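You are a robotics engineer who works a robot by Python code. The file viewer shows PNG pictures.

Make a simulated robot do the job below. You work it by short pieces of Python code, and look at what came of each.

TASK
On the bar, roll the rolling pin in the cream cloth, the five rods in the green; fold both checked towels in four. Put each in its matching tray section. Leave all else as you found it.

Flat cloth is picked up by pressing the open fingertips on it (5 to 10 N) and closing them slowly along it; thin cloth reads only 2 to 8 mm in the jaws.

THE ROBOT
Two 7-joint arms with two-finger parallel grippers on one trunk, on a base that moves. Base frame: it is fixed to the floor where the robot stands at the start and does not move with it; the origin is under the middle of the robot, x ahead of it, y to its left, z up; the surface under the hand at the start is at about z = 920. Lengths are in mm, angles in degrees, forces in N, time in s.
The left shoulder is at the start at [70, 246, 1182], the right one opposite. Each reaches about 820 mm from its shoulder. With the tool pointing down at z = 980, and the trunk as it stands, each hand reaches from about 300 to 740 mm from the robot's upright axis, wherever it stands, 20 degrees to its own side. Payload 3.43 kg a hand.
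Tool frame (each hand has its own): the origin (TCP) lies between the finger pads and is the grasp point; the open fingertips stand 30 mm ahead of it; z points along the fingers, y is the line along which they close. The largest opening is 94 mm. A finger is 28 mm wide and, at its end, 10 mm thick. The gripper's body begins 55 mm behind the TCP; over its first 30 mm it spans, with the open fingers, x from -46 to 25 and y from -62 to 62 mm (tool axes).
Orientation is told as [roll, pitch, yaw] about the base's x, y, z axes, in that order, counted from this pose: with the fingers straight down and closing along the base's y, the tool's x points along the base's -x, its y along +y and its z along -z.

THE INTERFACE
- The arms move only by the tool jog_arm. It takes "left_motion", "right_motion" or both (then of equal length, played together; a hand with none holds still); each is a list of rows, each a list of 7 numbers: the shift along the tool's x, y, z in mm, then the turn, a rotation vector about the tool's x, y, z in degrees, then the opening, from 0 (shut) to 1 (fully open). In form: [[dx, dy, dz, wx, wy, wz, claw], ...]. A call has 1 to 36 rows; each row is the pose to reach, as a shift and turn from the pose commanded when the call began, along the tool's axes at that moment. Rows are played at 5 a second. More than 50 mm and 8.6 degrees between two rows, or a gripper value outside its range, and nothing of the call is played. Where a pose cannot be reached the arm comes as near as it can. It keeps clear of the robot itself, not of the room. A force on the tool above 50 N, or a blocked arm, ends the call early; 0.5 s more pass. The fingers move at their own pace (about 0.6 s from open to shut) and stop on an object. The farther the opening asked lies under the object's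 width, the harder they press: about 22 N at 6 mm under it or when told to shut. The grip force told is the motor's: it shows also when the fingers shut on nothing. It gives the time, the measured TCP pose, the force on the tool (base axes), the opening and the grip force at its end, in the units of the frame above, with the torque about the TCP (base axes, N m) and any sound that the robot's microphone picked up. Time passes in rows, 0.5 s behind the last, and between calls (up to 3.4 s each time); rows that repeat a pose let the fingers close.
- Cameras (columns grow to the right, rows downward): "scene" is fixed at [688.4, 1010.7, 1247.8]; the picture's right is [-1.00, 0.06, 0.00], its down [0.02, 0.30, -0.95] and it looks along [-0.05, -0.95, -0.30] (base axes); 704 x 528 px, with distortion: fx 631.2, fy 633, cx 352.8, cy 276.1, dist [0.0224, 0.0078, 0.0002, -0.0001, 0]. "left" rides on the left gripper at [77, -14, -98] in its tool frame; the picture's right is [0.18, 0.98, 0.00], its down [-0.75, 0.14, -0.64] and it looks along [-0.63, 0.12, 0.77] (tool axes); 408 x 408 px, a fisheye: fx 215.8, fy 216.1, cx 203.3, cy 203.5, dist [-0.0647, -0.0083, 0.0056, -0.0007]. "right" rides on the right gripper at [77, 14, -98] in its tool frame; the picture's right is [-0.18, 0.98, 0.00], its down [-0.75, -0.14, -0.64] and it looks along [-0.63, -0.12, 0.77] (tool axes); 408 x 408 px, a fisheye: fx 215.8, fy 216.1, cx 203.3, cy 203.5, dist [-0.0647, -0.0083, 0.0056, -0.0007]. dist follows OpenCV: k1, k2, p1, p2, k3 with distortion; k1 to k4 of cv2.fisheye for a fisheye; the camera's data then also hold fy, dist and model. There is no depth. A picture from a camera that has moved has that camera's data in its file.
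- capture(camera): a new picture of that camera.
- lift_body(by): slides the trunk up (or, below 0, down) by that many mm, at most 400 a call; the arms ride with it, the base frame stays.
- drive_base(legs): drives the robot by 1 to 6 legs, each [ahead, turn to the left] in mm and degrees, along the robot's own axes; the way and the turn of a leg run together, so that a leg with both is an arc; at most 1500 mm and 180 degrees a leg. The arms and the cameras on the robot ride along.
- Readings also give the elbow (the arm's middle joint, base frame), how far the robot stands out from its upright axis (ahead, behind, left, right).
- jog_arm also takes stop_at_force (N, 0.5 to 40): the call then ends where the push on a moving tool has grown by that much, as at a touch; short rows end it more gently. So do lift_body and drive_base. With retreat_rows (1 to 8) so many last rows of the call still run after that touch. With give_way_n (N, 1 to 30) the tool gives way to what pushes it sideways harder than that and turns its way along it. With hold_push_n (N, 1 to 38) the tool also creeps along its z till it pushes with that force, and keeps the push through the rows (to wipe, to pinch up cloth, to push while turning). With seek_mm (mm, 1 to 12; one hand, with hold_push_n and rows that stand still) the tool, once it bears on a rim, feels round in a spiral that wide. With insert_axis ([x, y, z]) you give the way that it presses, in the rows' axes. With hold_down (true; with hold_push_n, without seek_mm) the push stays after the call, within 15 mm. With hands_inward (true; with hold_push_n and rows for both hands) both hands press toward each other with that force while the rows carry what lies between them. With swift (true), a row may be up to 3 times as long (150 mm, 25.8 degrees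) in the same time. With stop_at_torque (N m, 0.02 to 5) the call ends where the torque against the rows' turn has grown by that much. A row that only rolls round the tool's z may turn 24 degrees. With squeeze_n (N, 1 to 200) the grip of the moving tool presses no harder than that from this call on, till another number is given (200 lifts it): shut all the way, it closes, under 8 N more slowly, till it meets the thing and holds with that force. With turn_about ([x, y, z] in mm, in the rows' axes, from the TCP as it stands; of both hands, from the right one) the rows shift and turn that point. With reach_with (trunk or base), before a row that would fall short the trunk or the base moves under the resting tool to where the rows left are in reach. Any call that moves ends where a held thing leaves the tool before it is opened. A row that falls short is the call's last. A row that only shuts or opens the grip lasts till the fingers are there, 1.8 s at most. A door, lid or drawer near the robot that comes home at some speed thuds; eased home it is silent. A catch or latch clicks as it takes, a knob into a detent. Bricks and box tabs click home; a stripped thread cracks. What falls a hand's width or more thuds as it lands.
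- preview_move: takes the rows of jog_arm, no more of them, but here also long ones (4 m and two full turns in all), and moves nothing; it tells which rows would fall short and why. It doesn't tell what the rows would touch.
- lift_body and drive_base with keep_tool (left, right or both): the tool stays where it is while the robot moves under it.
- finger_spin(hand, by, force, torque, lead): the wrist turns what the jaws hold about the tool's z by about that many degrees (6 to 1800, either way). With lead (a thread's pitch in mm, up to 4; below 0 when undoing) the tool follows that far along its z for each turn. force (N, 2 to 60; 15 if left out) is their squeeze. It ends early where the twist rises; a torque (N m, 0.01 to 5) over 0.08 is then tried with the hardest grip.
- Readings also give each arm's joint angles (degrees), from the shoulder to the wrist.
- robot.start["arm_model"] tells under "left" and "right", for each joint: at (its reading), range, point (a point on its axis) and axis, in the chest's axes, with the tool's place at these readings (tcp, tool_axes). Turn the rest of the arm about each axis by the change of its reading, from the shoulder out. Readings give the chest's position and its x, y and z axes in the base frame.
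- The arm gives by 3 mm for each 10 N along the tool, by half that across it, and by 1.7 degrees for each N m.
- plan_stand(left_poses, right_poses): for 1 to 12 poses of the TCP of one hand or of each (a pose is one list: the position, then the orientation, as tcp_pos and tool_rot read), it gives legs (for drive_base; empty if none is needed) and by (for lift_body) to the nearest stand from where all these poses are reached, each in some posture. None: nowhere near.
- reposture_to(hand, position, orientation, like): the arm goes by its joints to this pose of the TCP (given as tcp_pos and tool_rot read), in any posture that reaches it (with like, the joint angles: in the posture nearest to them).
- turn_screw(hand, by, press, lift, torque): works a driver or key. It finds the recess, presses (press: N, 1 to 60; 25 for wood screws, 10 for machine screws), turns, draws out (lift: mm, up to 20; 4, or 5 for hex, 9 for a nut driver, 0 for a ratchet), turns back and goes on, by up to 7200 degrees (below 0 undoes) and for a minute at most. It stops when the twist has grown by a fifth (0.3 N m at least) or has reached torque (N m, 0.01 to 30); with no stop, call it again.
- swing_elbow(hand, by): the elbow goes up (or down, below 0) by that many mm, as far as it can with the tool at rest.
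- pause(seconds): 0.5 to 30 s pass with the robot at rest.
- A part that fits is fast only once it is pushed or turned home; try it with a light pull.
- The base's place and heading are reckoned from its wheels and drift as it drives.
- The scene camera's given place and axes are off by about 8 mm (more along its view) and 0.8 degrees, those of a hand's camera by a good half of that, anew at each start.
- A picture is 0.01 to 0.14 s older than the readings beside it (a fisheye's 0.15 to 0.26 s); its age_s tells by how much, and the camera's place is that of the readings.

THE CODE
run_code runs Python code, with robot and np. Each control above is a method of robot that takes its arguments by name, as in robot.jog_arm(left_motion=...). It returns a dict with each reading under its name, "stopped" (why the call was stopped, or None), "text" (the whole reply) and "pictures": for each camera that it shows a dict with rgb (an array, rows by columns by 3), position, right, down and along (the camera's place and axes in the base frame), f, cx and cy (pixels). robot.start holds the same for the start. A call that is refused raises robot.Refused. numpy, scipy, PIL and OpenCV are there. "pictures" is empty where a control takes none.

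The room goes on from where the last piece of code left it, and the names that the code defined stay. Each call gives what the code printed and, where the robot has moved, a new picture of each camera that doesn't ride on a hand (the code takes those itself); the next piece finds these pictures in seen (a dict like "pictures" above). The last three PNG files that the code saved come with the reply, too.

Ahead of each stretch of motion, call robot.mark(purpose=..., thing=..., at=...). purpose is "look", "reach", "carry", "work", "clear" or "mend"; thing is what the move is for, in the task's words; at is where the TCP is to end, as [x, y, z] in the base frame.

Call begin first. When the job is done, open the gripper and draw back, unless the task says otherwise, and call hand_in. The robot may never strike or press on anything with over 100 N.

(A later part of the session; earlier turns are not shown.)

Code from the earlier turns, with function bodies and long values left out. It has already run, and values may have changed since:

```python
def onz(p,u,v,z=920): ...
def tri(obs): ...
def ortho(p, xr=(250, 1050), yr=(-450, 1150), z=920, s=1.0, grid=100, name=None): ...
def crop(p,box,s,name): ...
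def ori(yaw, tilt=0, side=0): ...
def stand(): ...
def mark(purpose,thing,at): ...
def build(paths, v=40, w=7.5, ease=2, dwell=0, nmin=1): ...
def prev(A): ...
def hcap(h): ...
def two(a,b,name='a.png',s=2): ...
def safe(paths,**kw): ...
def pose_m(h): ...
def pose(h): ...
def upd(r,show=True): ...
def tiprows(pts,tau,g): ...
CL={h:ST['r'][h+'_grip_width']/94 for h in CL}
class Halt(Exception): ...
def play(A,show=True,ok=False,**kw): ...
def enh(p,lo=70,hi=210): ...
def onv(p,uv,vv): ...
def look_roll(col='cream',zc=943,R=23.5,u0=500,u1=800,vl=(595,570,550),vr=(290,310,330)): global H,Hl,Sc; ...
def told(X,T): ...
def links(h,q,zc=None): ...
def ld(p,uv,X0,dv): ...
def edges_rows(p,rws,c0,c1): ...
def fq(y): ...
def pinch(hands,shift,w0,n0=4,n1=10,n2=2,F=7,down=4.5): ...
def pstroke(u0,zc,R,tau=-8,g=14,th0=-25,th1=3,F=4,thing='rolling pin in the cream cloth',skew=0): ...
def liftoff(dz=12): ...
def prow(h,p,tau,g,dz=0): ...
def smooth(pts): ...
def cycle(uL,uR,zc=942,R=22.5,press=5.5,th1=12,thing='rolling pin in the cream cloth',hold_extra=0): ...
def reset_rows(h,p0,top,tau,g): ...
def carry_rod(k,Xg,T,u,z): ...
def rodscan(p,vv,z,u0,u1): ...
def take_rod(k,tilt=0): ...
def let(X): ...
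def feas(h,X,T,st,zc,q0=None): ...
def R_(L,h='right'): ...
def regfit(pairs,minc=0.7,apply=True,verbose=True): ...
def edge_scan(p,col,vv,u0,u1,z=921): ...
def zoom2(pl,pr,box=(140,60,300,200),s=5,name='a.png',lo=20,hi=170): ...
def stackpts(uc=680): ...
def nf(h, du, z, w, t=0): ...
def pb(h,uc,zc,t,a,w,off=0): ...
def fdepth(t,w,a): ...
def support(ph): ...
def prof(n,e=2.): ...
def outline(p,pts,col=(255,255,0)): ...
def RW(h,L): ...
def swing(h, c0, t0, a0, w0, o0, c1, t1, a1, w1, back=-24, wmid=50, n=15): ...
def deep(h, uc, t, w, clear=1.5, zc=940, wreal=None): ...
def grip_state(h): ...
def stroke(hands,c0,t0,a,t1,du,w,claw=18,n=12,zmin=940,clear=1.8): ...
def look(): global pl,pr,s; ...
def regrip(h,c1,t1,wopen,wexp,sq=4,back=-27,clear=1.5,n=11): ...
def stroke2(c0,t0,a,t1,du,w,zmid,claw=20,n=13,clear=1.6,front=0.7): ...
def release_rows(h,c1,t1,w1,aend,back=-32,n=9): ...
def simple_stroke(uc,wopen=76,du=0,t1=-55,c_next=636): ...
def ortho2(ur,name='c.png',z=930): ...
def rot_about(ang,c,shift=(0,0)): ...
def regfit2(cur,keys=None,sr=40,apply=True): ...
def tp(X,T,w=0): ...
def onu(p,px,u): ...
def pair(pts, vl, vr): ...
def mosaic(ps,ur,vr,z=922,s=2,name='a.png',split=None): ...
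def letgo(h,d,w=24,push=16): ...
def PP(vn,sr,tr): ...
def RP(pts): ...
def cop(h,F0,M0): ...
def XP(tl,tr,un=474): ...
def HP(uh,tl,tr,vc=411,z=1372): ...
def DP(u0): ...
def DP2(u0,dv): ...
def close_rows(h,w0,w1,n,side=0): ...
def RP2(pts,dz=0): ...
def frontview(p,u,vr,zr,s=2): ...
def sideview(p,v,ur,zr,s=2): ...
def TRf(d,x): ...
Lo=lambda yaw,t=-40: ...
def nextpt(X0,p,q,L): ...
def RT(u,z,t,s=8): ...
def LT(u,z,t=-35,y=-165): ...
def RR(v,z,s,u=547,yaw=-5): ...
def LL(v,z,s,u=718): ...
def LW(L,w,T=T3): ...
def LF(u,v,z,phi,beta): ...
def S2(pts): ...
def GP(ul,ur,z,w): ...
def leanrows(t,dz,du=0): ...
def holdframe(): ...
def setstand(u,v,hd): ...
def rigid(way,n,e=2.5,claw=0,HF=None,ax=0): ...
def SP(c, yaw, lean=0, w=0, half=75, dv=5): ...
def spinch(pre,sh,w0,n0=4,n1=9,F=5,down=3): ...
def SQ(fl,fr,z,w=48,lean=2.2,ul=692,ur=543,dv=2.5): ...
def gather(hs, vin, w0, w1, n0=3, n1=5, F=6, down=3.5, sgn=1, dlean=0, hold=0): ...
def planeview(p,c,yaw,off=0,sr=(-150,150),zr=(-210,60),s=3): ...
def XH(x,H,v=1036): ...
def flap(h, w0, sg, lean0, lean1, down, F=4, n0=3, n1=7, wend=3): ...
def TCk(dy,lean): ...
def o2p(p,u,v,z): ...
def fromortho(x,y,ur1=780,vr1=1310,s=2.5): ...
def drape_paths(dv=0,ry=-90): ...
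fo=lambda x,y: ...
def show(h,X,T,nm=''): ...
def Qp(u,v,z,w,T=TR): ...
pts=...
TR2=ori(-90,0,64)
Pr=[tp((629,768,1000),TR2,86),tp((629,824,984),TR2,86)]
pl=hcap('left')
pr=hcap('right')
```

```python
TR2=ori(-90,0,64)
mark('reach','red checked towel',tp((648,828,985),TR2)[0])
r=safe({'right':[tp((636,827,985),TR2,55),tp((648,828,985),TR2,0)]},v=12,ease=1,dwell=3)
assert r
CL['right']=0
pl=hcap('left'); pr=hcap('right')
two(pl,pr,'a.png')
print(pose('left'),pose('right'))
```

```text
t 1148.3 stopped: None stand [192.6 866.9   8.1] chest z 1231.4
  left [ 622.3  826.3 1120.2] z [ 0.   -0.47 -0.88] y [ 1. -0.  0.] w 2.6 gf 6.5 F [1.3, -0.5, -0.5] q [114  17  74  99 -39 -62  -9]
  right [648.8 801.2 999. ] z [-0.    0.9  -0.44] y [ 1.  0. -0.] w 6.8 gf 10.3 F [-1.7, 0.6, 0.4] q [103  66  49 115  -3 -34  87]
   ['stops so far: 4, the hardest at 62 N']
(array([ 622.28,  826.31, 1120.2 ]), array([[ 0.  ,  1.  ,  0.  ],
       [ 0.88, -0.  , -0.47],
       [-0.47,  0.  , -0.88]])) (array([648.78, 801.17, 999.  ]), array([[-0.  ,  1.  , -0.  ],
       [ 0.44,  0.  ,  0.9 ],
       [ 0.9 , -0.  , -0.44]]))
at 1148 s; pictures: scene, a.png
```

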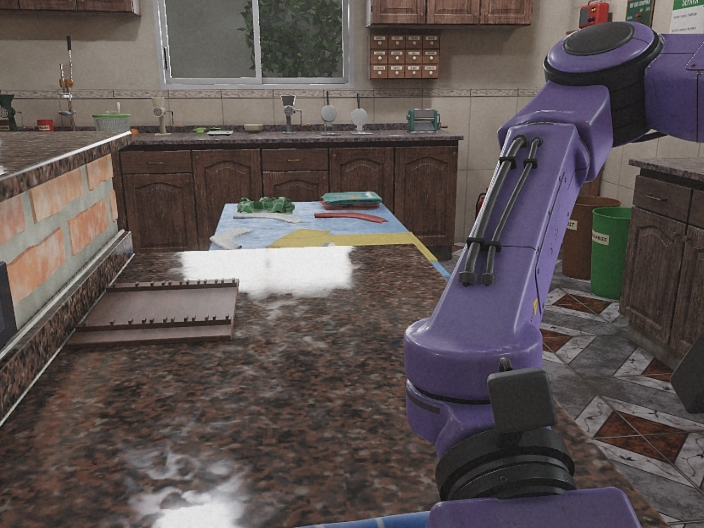

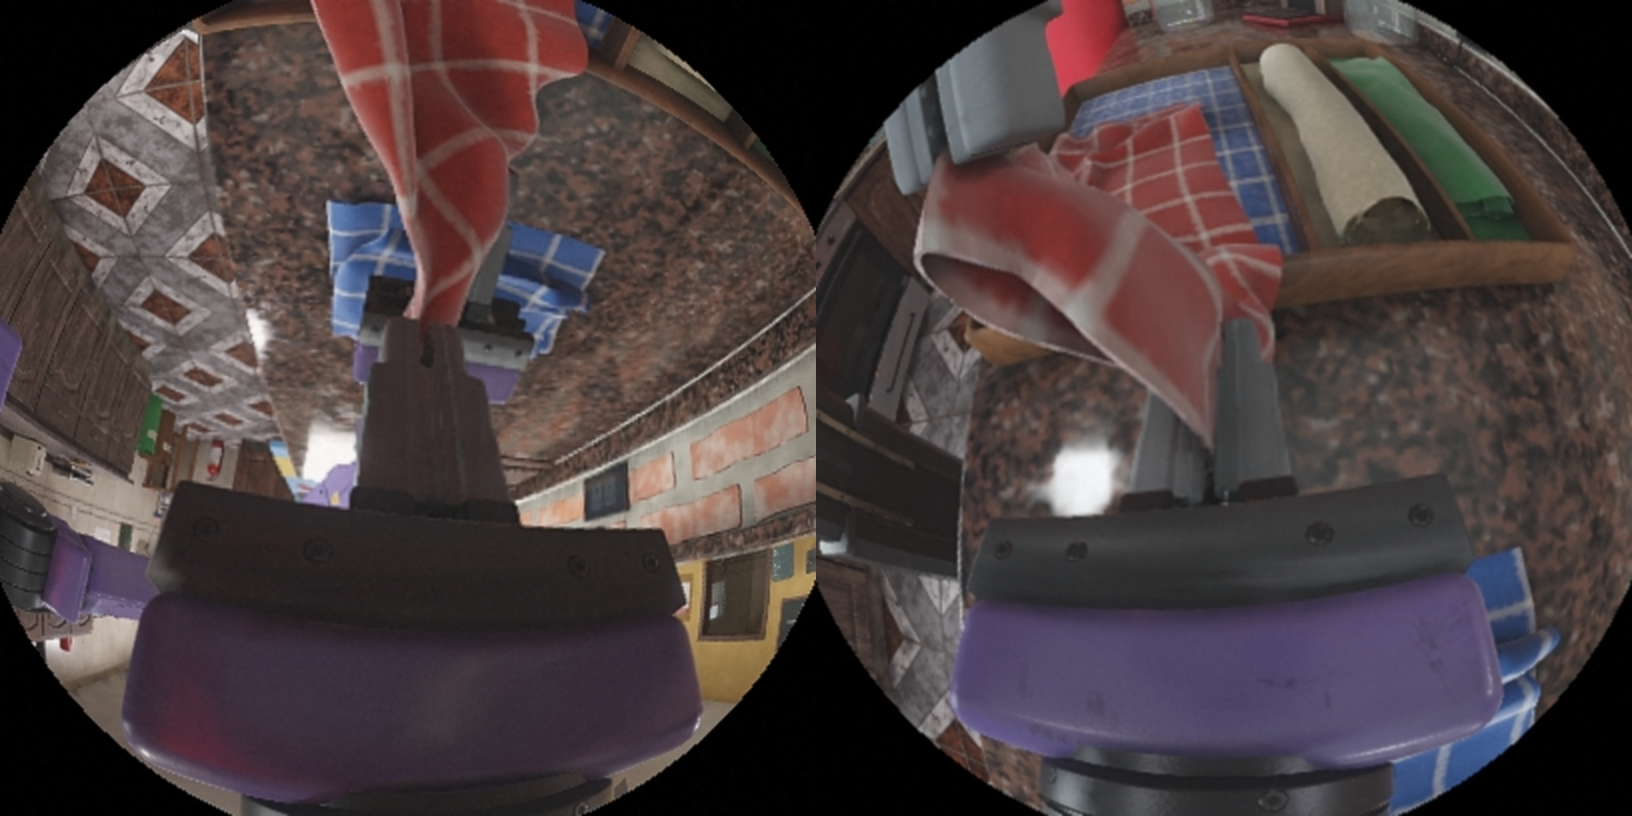

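```python
im=ortho(pr,(440,760),(860,1340),z=932,s=2.5,grid=50,name='a.png')
crop(pr,(60,10,300,200),5,'b.png')
```

```text
at 1148 s; pictures: a.png, b.png
```

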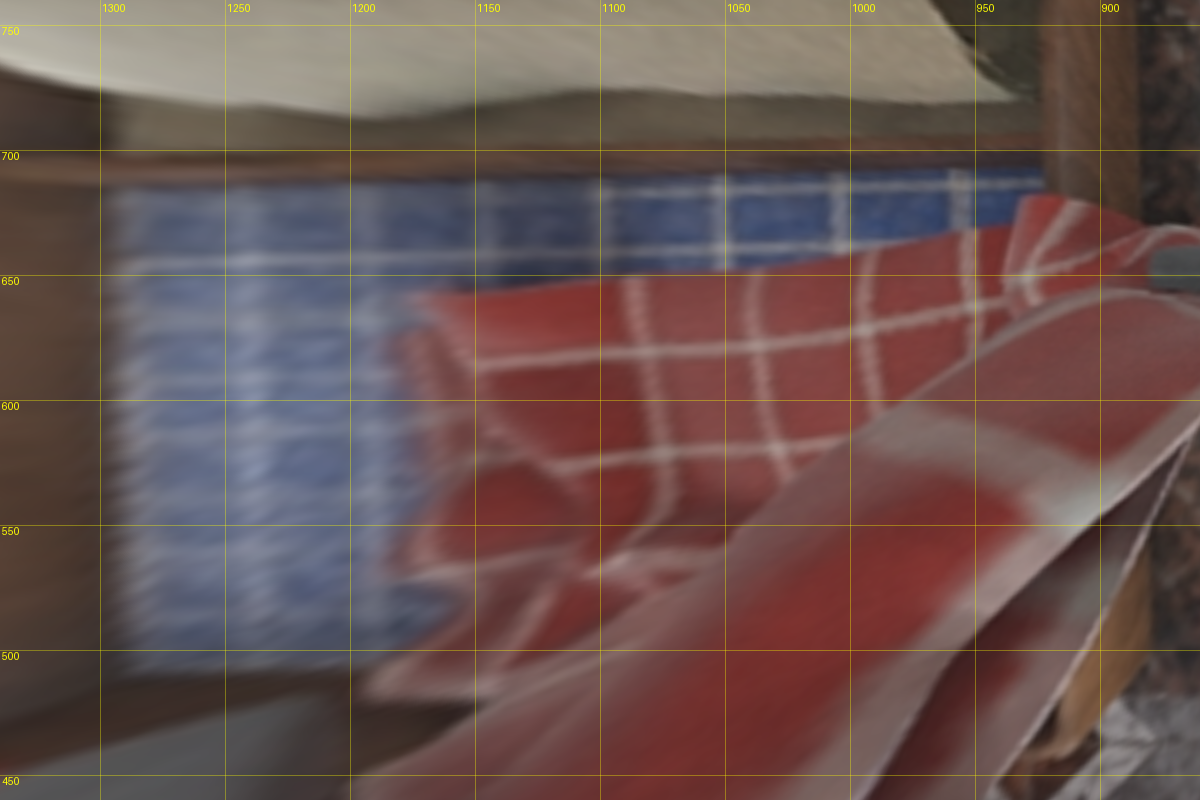

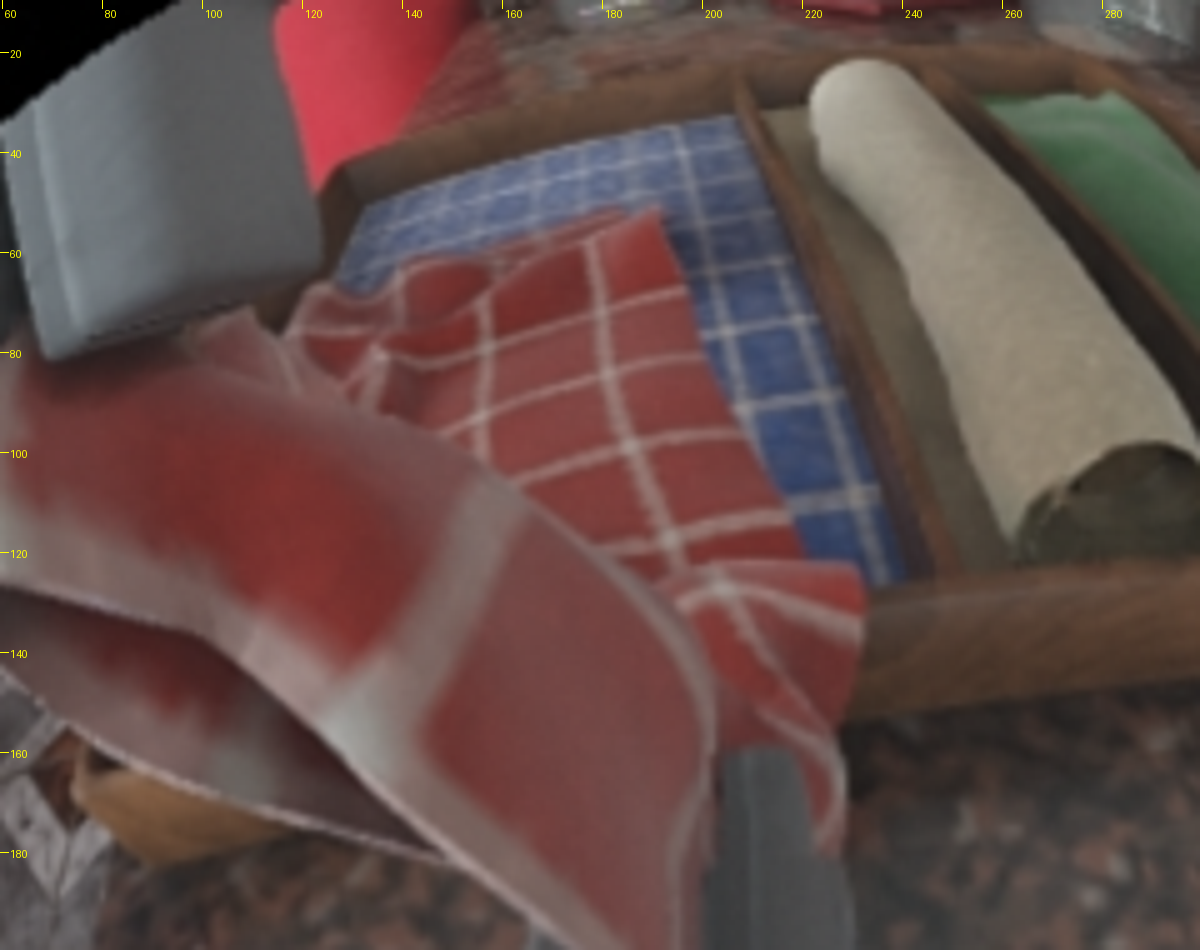

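```python
TL=ori(-90,0,-28)
def Epos(tip,T): return np.array(tip,float)-30*T[:,2]+14*T[:,0]
L0=pose('left')[0]+30*pose('left')[1][:,2]; R0_=pose('right')[0]+30*pose('right')[1][:,2]
print(L0,R0_,np.linalg.norm(L0-Epos(R0_,pose('right')[1])))
WR=[((654,815,1003),ori(-60,0,63)),((654,798,1030),ori(-30,0,62)),((648,783,1060),ori(0,0,60))]
WL=[(598,795,1094),(570,775,1088),(548,758,1078)]
for (t,T),l in zip(WR,WL): print(np.linalg.norm(np.array(l)-Epos(t,T)))
paths={'left':[tp(l,TL,0) for l in WL],'right':[tp(t,T,0) for t,T in WR]}
A=build(paths,v=20,w=6)
print(len(A['left']),prev(A))
```

```text
[ 622.31  812.22 1093.71] [648.67 828.11 985.8 ] 86.42927282895594
82.67438282676352
81.17940583346491
86.0578985005057
17 every row is in reach
at 1148 s; pictures: scene
```

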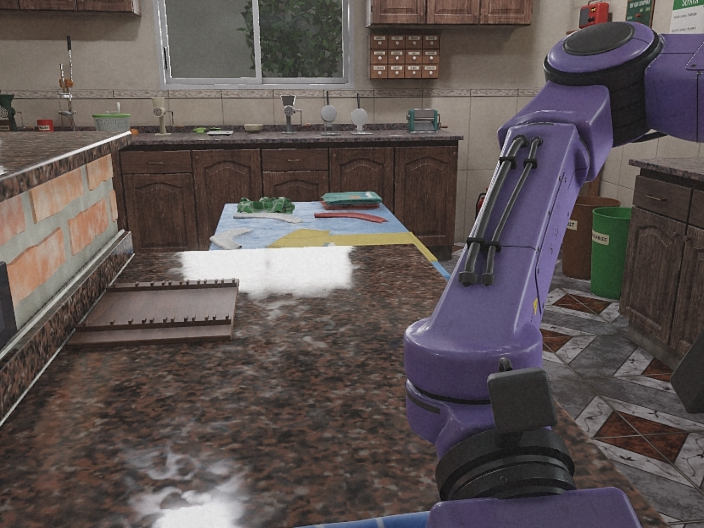

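```python
mark('work','red checked towel',A['right'][-1][0])
r=play(A)
pl=hcap('left'); pr=hcap('right')
two(pl,pr,'a.png')
```

```text
t 1152.2 stopped: None stand [192.6 866.9   8.1] chest z 1233.1
  left [ 549.6  771.9 1105.8] z [-0.   -0.47 -0.88] y [ 1.  0. -0.] w 3.0 gf 7.5 F [6.9, -0.9, 0.5] q [119   9  73 107 -46 -51   3]
  right [ 646.4  757.8 1074.2] z [ 0.    0.87 -0.5 ] y [-0.01  0.5   0.87] w 6.8 gf 10.6 F [-5.9, 1.0, -0.4] q [105  80  63 121 -23 -49  29]
   ['stops so far: 4, the hardest at 62 N']
at 1152 s; pictures: scene, a.png
```

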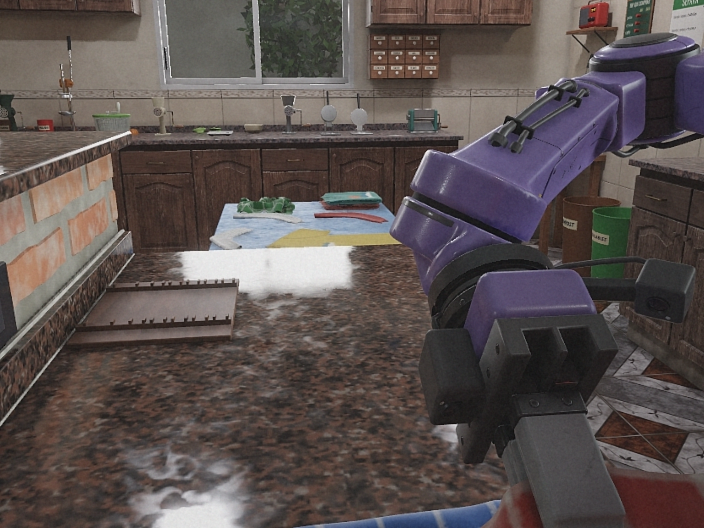

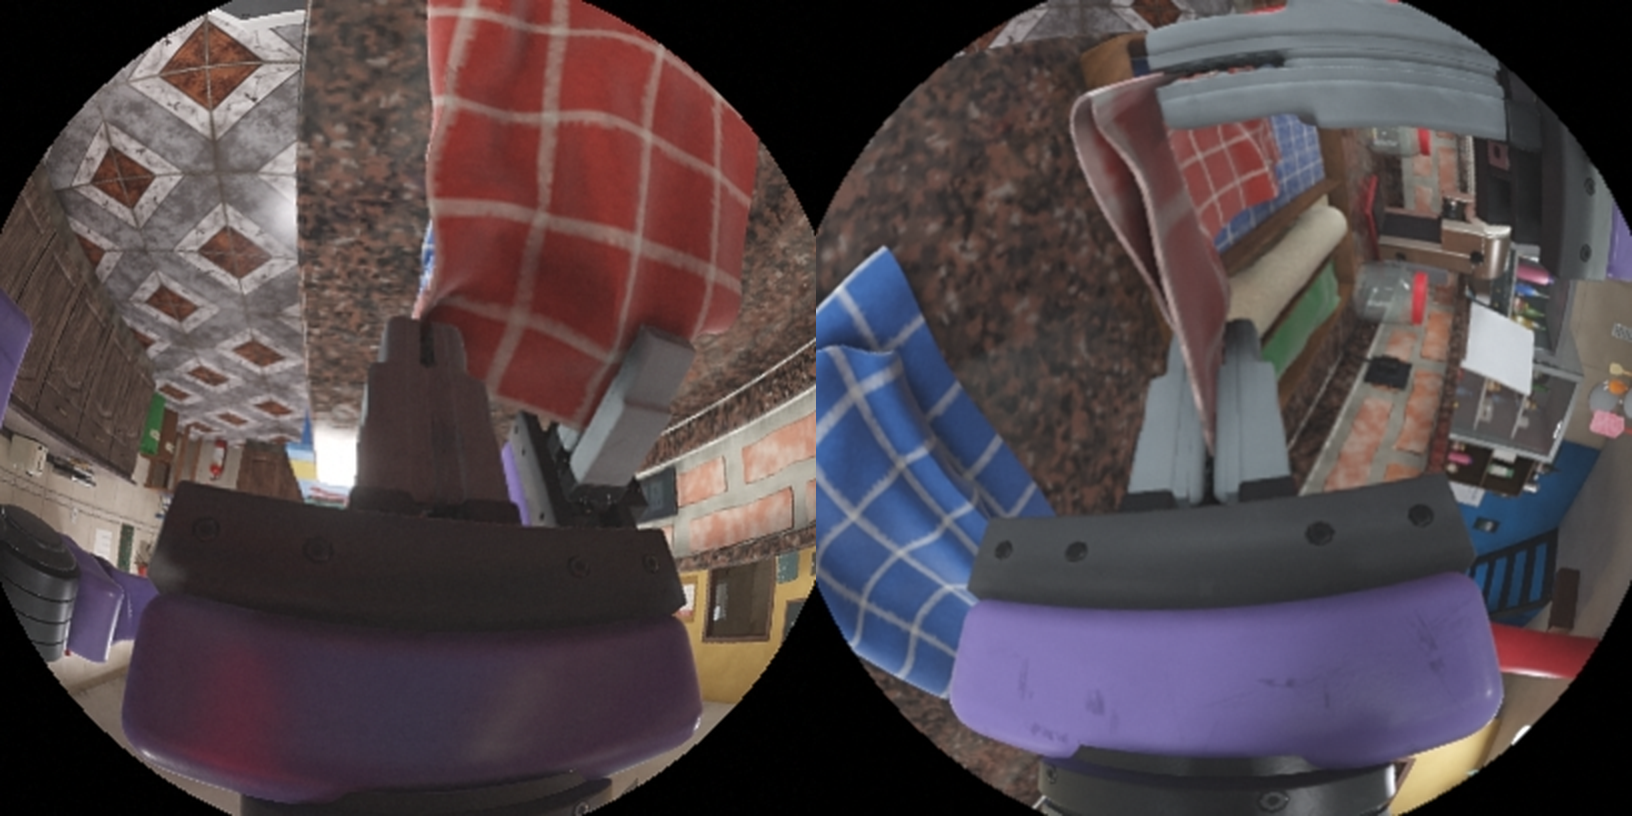

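```python
im=ortho(pr,(440,760),(860,1340),z=932,s=2.5,grid=50,name='a.png')
crop(pl,(180,0,408,260),4,'b.png')
crop(pr,(110,0,300,240),4,'c.png')
```

```text
at 1152 s; pictures: a.png, b.png, c.png
```

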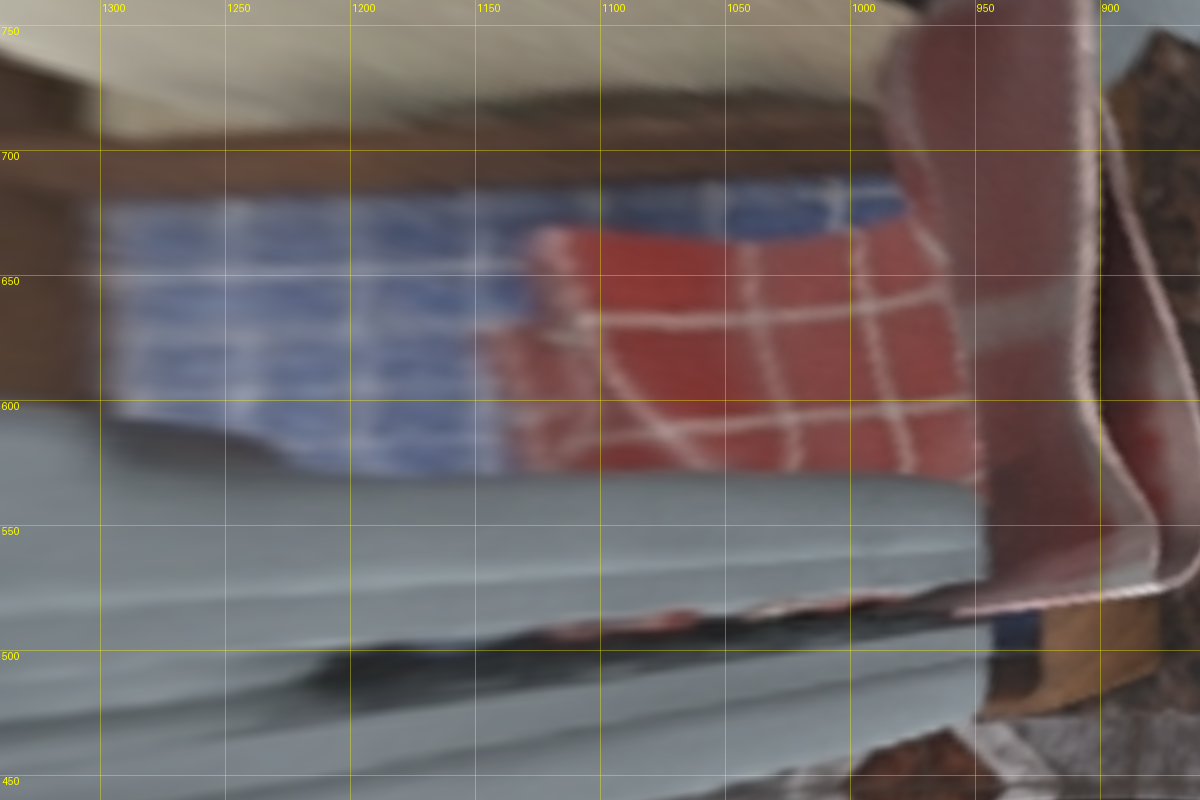

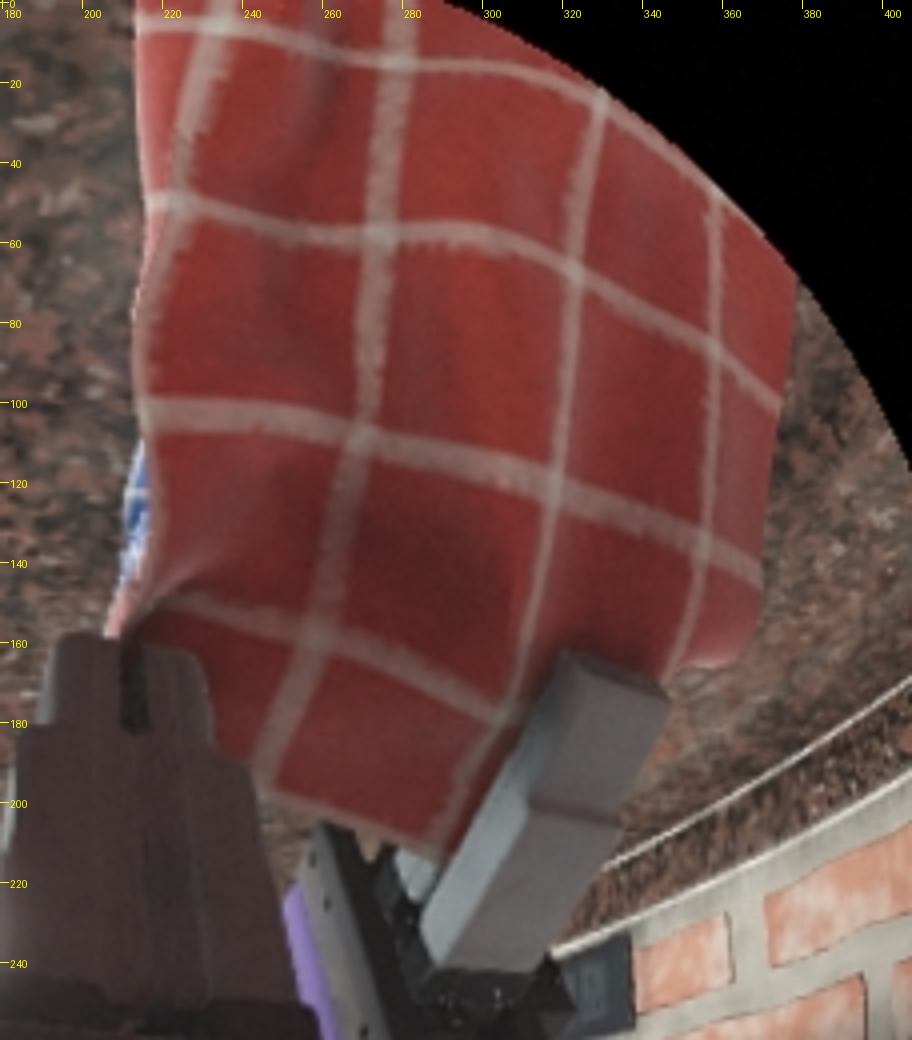

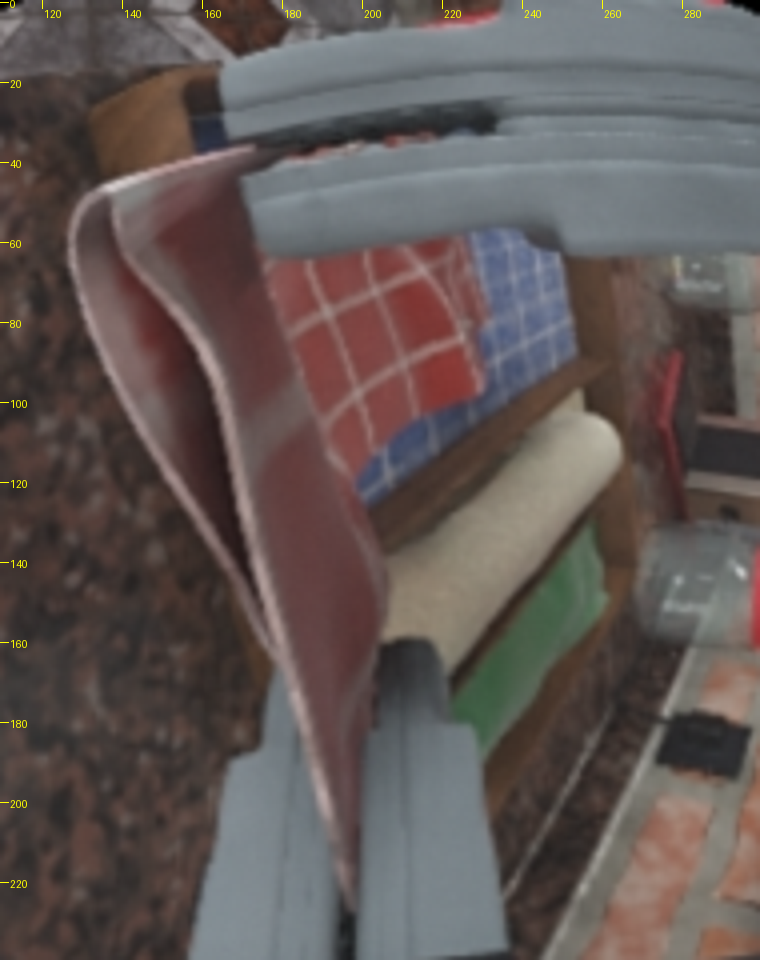

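```python
FL=[((535,835,1120),-28),((520,920,1130),-32),((514,1010,1088),-42),((512,1070,1022),-48),((512,1096,962),-50)]
FR=[((626,848,1110),47),((612,924,1123),36),((606,1010,1083),26),((604,1068,1016),19),((604,1092,955),15)]
paths={'left':[tp(x,ori(-90,0,s),0) for x,s in FL],'right':[tp(x,ori(0,0,s),0) for x,s in FR]}
A=build(paths,v=[30,30,28,24,16],w=6)
print(len(A['left']),prev(A))
for (xl,Tl,_),(xr,Tr,_) in zip(A['left'],A['right']):
    a=xl+30*Tl[:,2]; b=xr+30*Tr[:,2]; print(a.round(),b.round(),np.linalg.norm(a-b).round(1))
```

```text
20 every row is in reach
[ 547.  766. 1084.] [ 645.  789. 1067.] 102.7
[ 544.  782. 1096.] [ 640.  803. 1081.] 99.4
[ 540.  806. 1111.] [ 633.  824. 1098.] 95.3
[ 535.  833. 1120.] [ 627.  846. 1109.] 92.6
[ 530.  860. 1124.] [ 621.  870. 1116.] 91.7
[ 524.  890. 1128.] [ 616.  897. 1121.] 91.9
[ 520.  918. 1130.] [ 612.  922. 1123.] 92.3
[ 518.  944. 1126.] [ 610.  946. 1119.] 92.4
[ 516.  969. 1115.] [ 608.  970. 1109.] 92.3
[ 515.  992. 1101.] [ 607.  993. 1095.] 92.2
[ 514. 1012. 1086.] [ 606. 1012. 1081.] 92.1
[ 513. 1031. 1071.] [ 605. 1030. 1066.] 92.1
[ 513. 1048. 1053.] [ 605. 1047. 1048.] 92.1
[ 512. 1062. 1035.] [ 604. 1060. 1029.] 92.2
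[ 512. 1072. 1019.] [ 604. 1070. 1013.] 92.2
[ 512. 1080. 1003.] [ 604. 1078.  997.] 92.2
[ 512. 1088.  989.] [ 604. 1085.  983.] 92.3
[ 512. 1093.  975.] [ 604. 1090.  969.] 92.3
[ 512. 1095.  966.] [ 604. 1092.  959.] 92.3
[ 512. 1096.  962.] [ 604. 1092.  955.] 92.4
at 1153 s; pictures: scene
```

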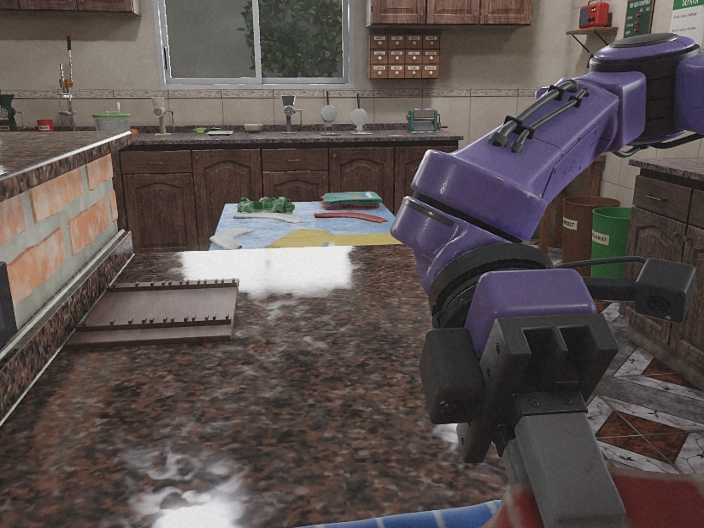

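```python
FL=[((549,775,1088),-28),((535,835,1120),-28),((520,920,1130),-30),((514,1010,1088),-35)]
FR=[((641,792,1072),57),((626,848,1110),48),((612,924,1123),39),((606,1010,1083),31)]
paths={'left':[tp(x,ori(-90,0,s),0) for x,s in FL],'right':[tp(x,ori(0,0,s),0) for x,s in FR]}
mark('work','red checked towel',paths['right'][-1][0])
r=safe(paths,v=[26,28,28,26],w=6)
assert r
pl=hcap('left'); pr=hcap('right')
two(pl,pr,'a.png')
mosaic([pl,pr],(440,760),(860,1340),z=932,s=2,name='b.png')
```

```text
t 1156.0 stopped: None stand [192.6 866.9   8.1] chest z 1232.3
  left [ 513.9 1027.7 1112.9] z [-0.   -0.58 -0.81] y [ 1.  0. -0.] w 2.8 gf 6.8 F [5.1, -1.2, 1.3] q [120  70  67 136 -38 -68 -23]
  right [ 604.3  996.1 1107.9] z [ 0.01  0.51 -0.86] y [0.   0.86 0.51] w 6.8 gf 10.3 F [-3.8, 0.4, -1.1] q [122  22  65 110 -48 -47  94]
   ['stops so far: 4, the hardest at 62 N']
at 1156 s; pictures: scene, a.png, b.png
```

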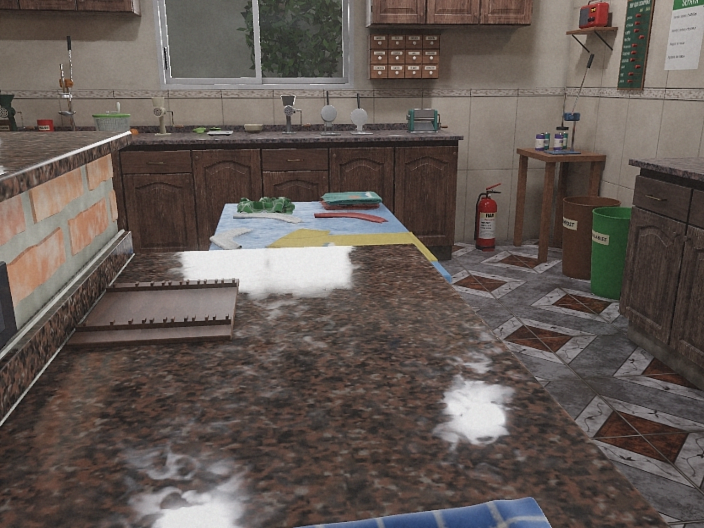

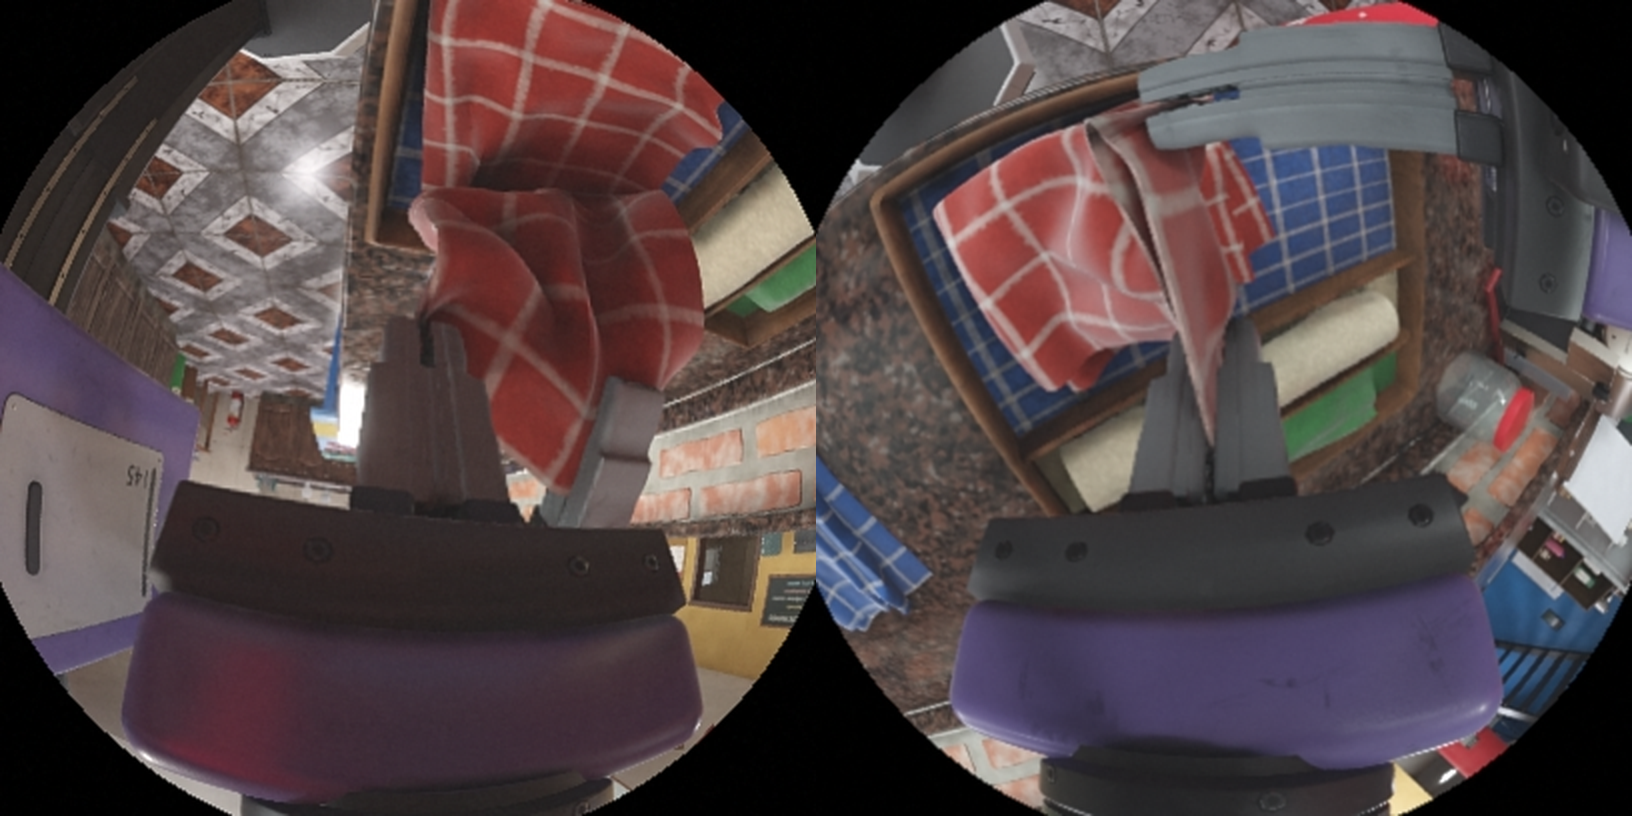

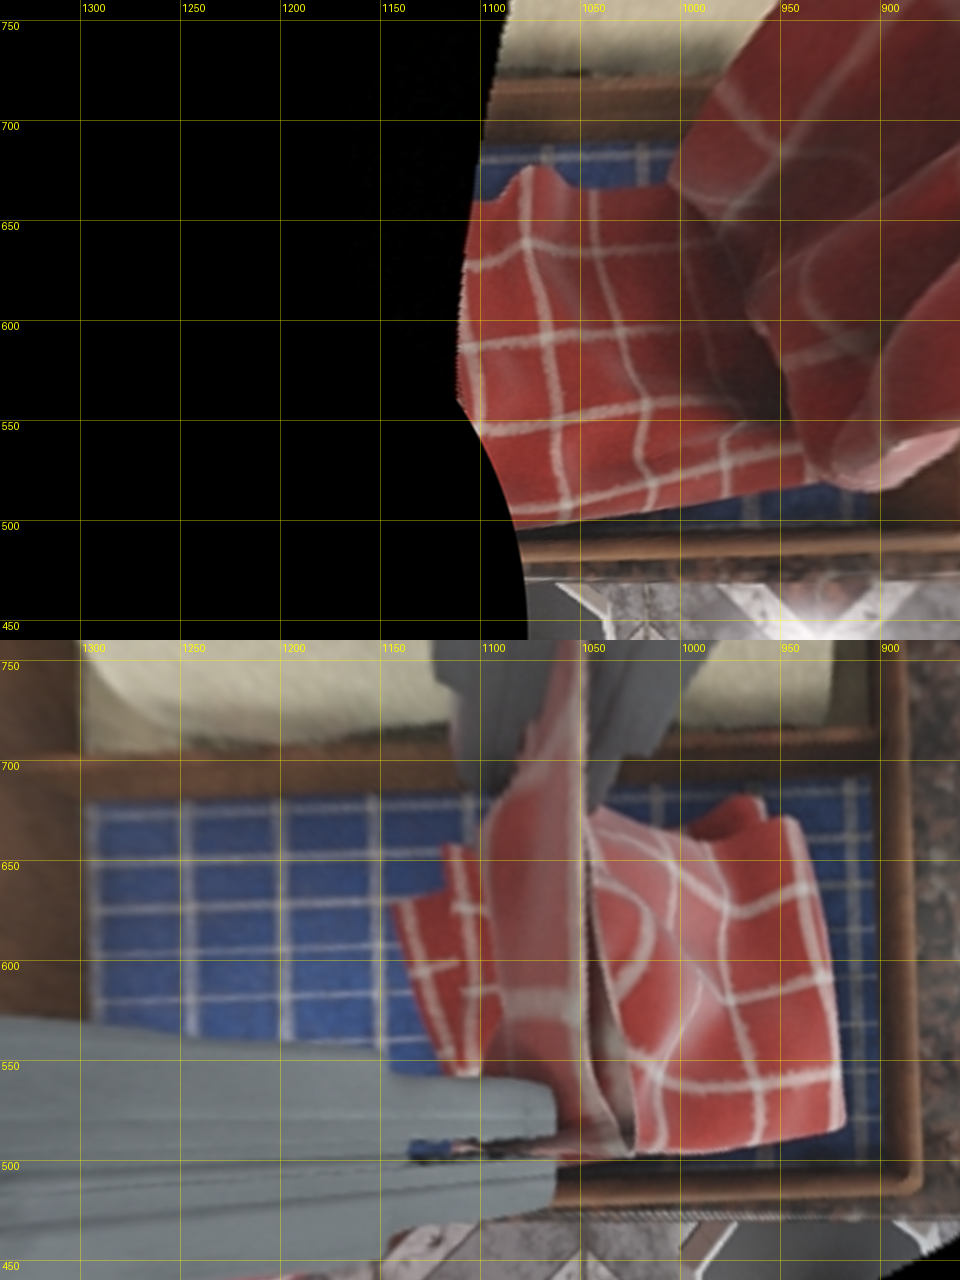

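```python
FL=[((517,955,1112),-32),((519,908,1122),-30)]
FR=[((605,953,1104),36),((607,904,1112),40)]
paths={'left':[tp(x,ori(-90,0,s),0) for x,s in FL],'right':[tp(x,ori(0,0,s),0) for x,s in FR]}
mark('mend','red checked towel',paths['right'][-1][0])
r=safe(paths,v=[26,22],w=6)
assert r
pl=hcap('left'); pr=hcap('right')
two(pl,pr,'a.png')
mosaic([pl,pr],(440,760),(860,1340),z=932,s=2,name='b.png')
```

```text
t 1157.9 stopped: None stand [192.6 866.9   8.1] chest z 1232.1
  left [ 519.2  923.5 1148.8] z [-0.   -0.5  -0.86] y [ 1. -0. -0.] w 2.6 gf 6.0 F [1.8, -0.5, -0.8] q [124  44  73 129 -39 -62  -6]
  right [ 606.   884.9 1134.8] z [ 0.    0.65 -0.76] y [0.   0.76 0.65] w 6.8 gf 10.1 F [-1.2, 0.4, 0.1] q [123  52  64 125 -46 -48  81]
   ['stops so far: 4, the hardest at 62 N']
at 1158 s; pictures: scene, a.png, b.png
```

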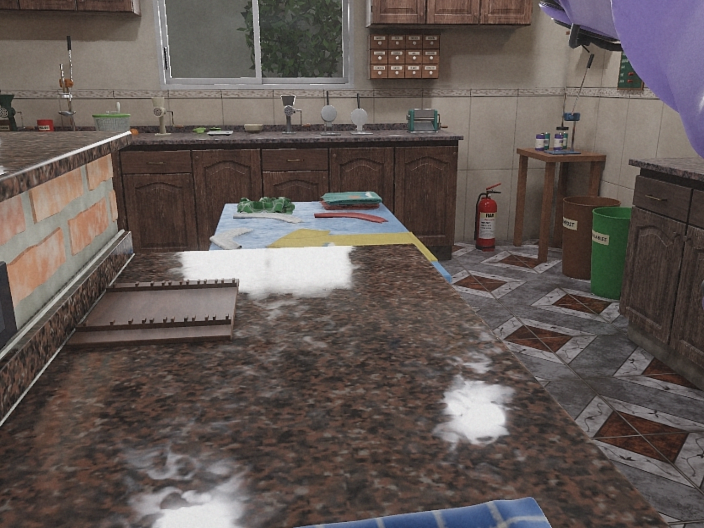

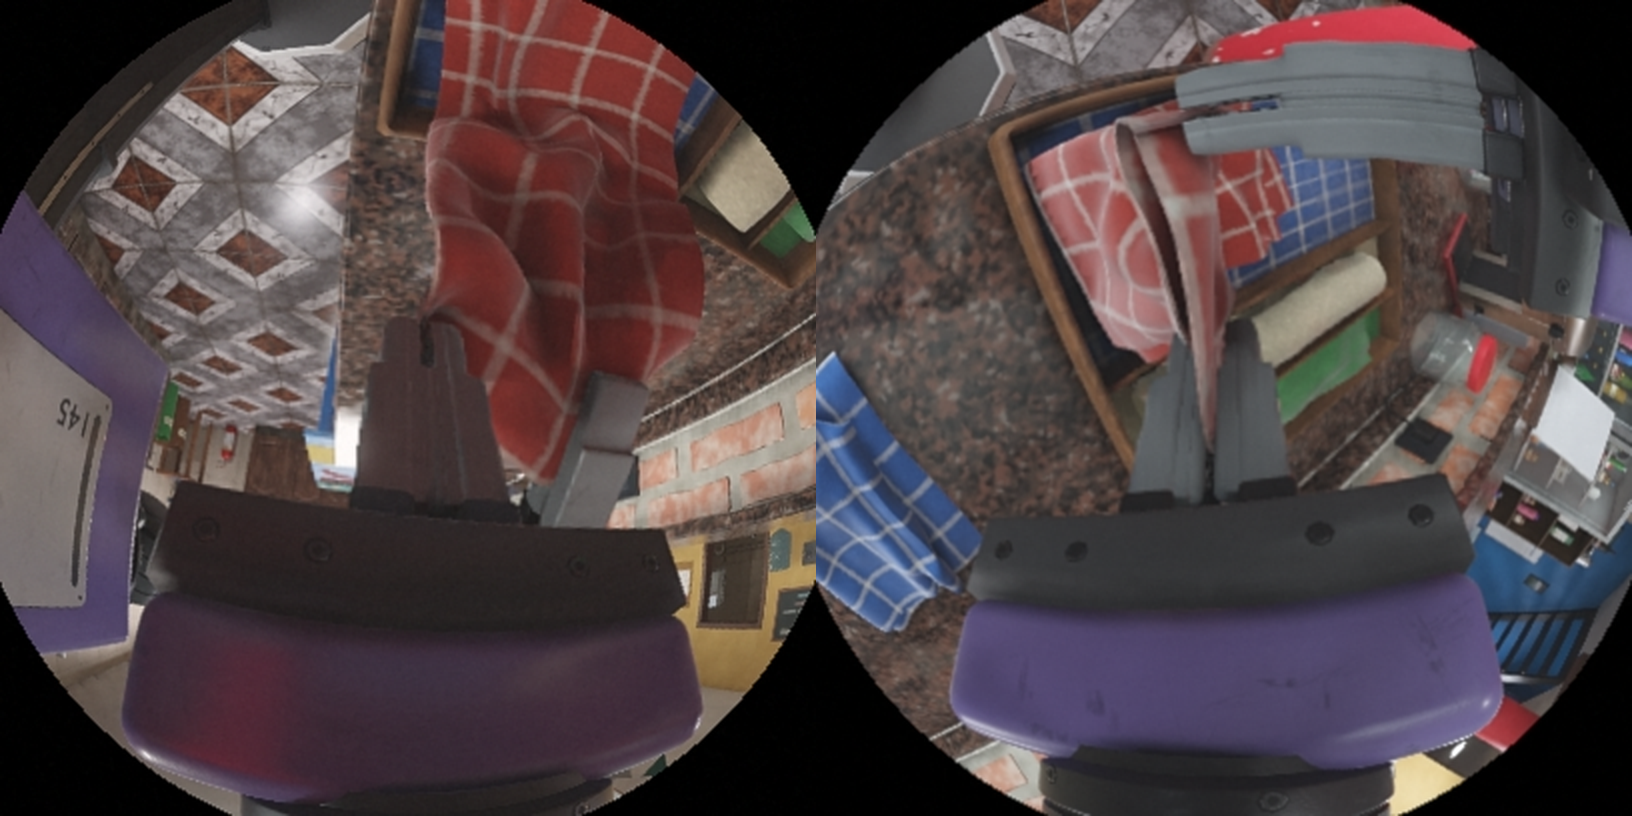

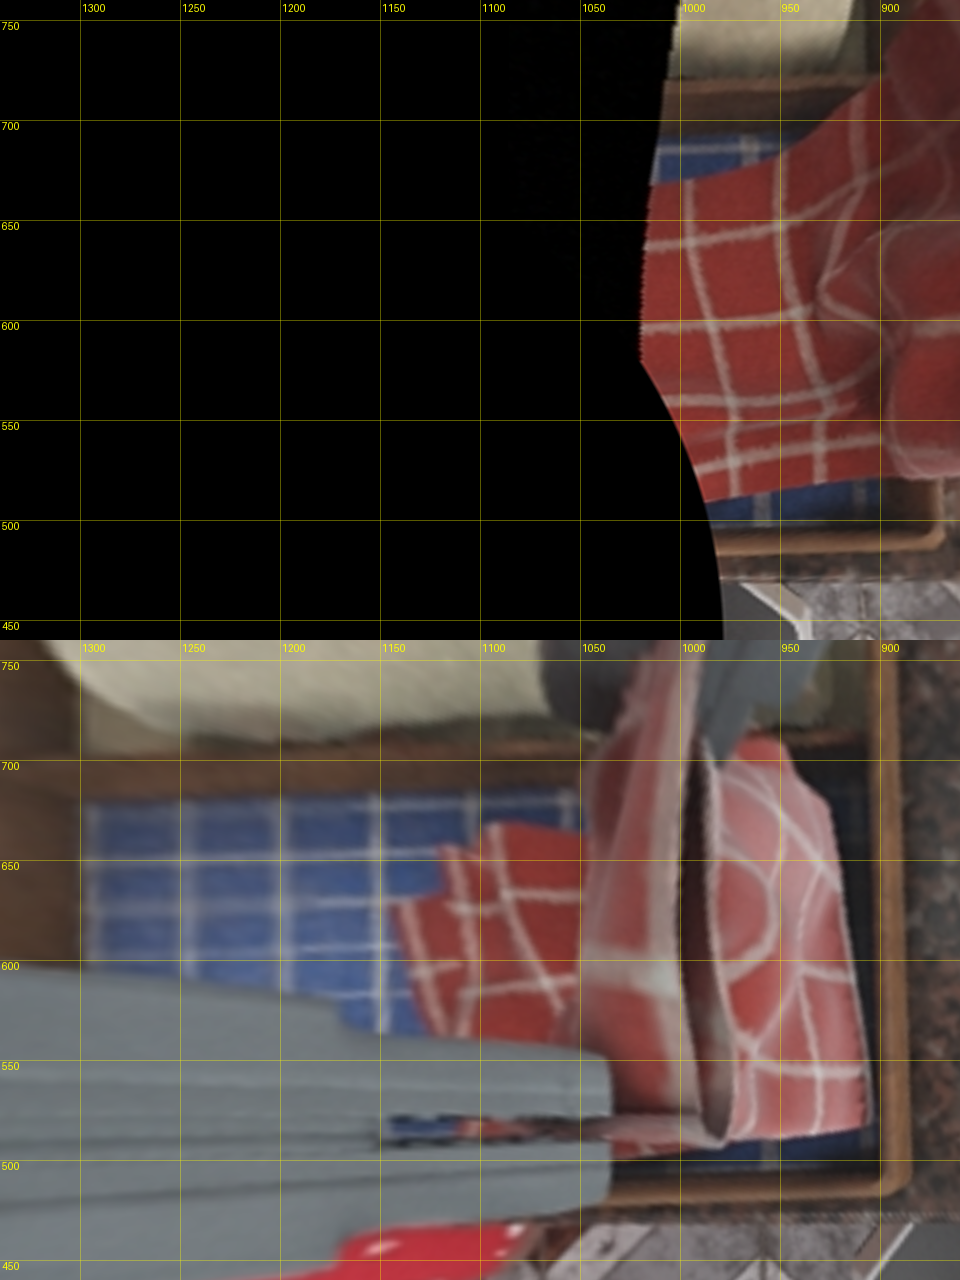

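```python
FL=[((515,965,1066),-34),((511,1030,1002),-38),((509,1070,964),-40)]
FR=[((603,968,1056),33),((599,1038,992),26),((597,1078,957),22)]
paths={'left':[tp(x,ori(-90,0,s),0) for x,s in FL],'right':[tp(x,ori(0,0,s),0) for x,s in FR]}
mark('work','red checked towel',paths['right'][-1][0])
r=safe(paths,v=[26,26,18],w=6)
assert r
pl=hcap('left'); pr=hcap('right')
two(pl,pr,'a.png')
mosaic([pl,pr],(440,760),(860,1340),z=938,s=2,name='b.png')
```

```text
t 1160.9 stopped: None stand [192.6 866.9   8.1] chest z 1232.9
  left [ 507.9 1089.7  987.1] z [-0.01 -0.64 -0.77] y [ 1.   -0.   -0.01] w 2.8 gf 6.9 F [2.5, -0.7, 0.5] q [103  80  57 131 -49 -59 -49]
  right [ 597.5 1066.4  984.1] z [ 0.    0.37 -0.93] y [-0.    0.93  0.37] w 6.8 gf 10.0 F [-1.7, -0.1, -0.2] q [110  -1  59  92 -56 -44 100]
   ['stops so far: 4, the hardest at 62 N']
at 1161 s; pictures: scene, a.png, b.png
```

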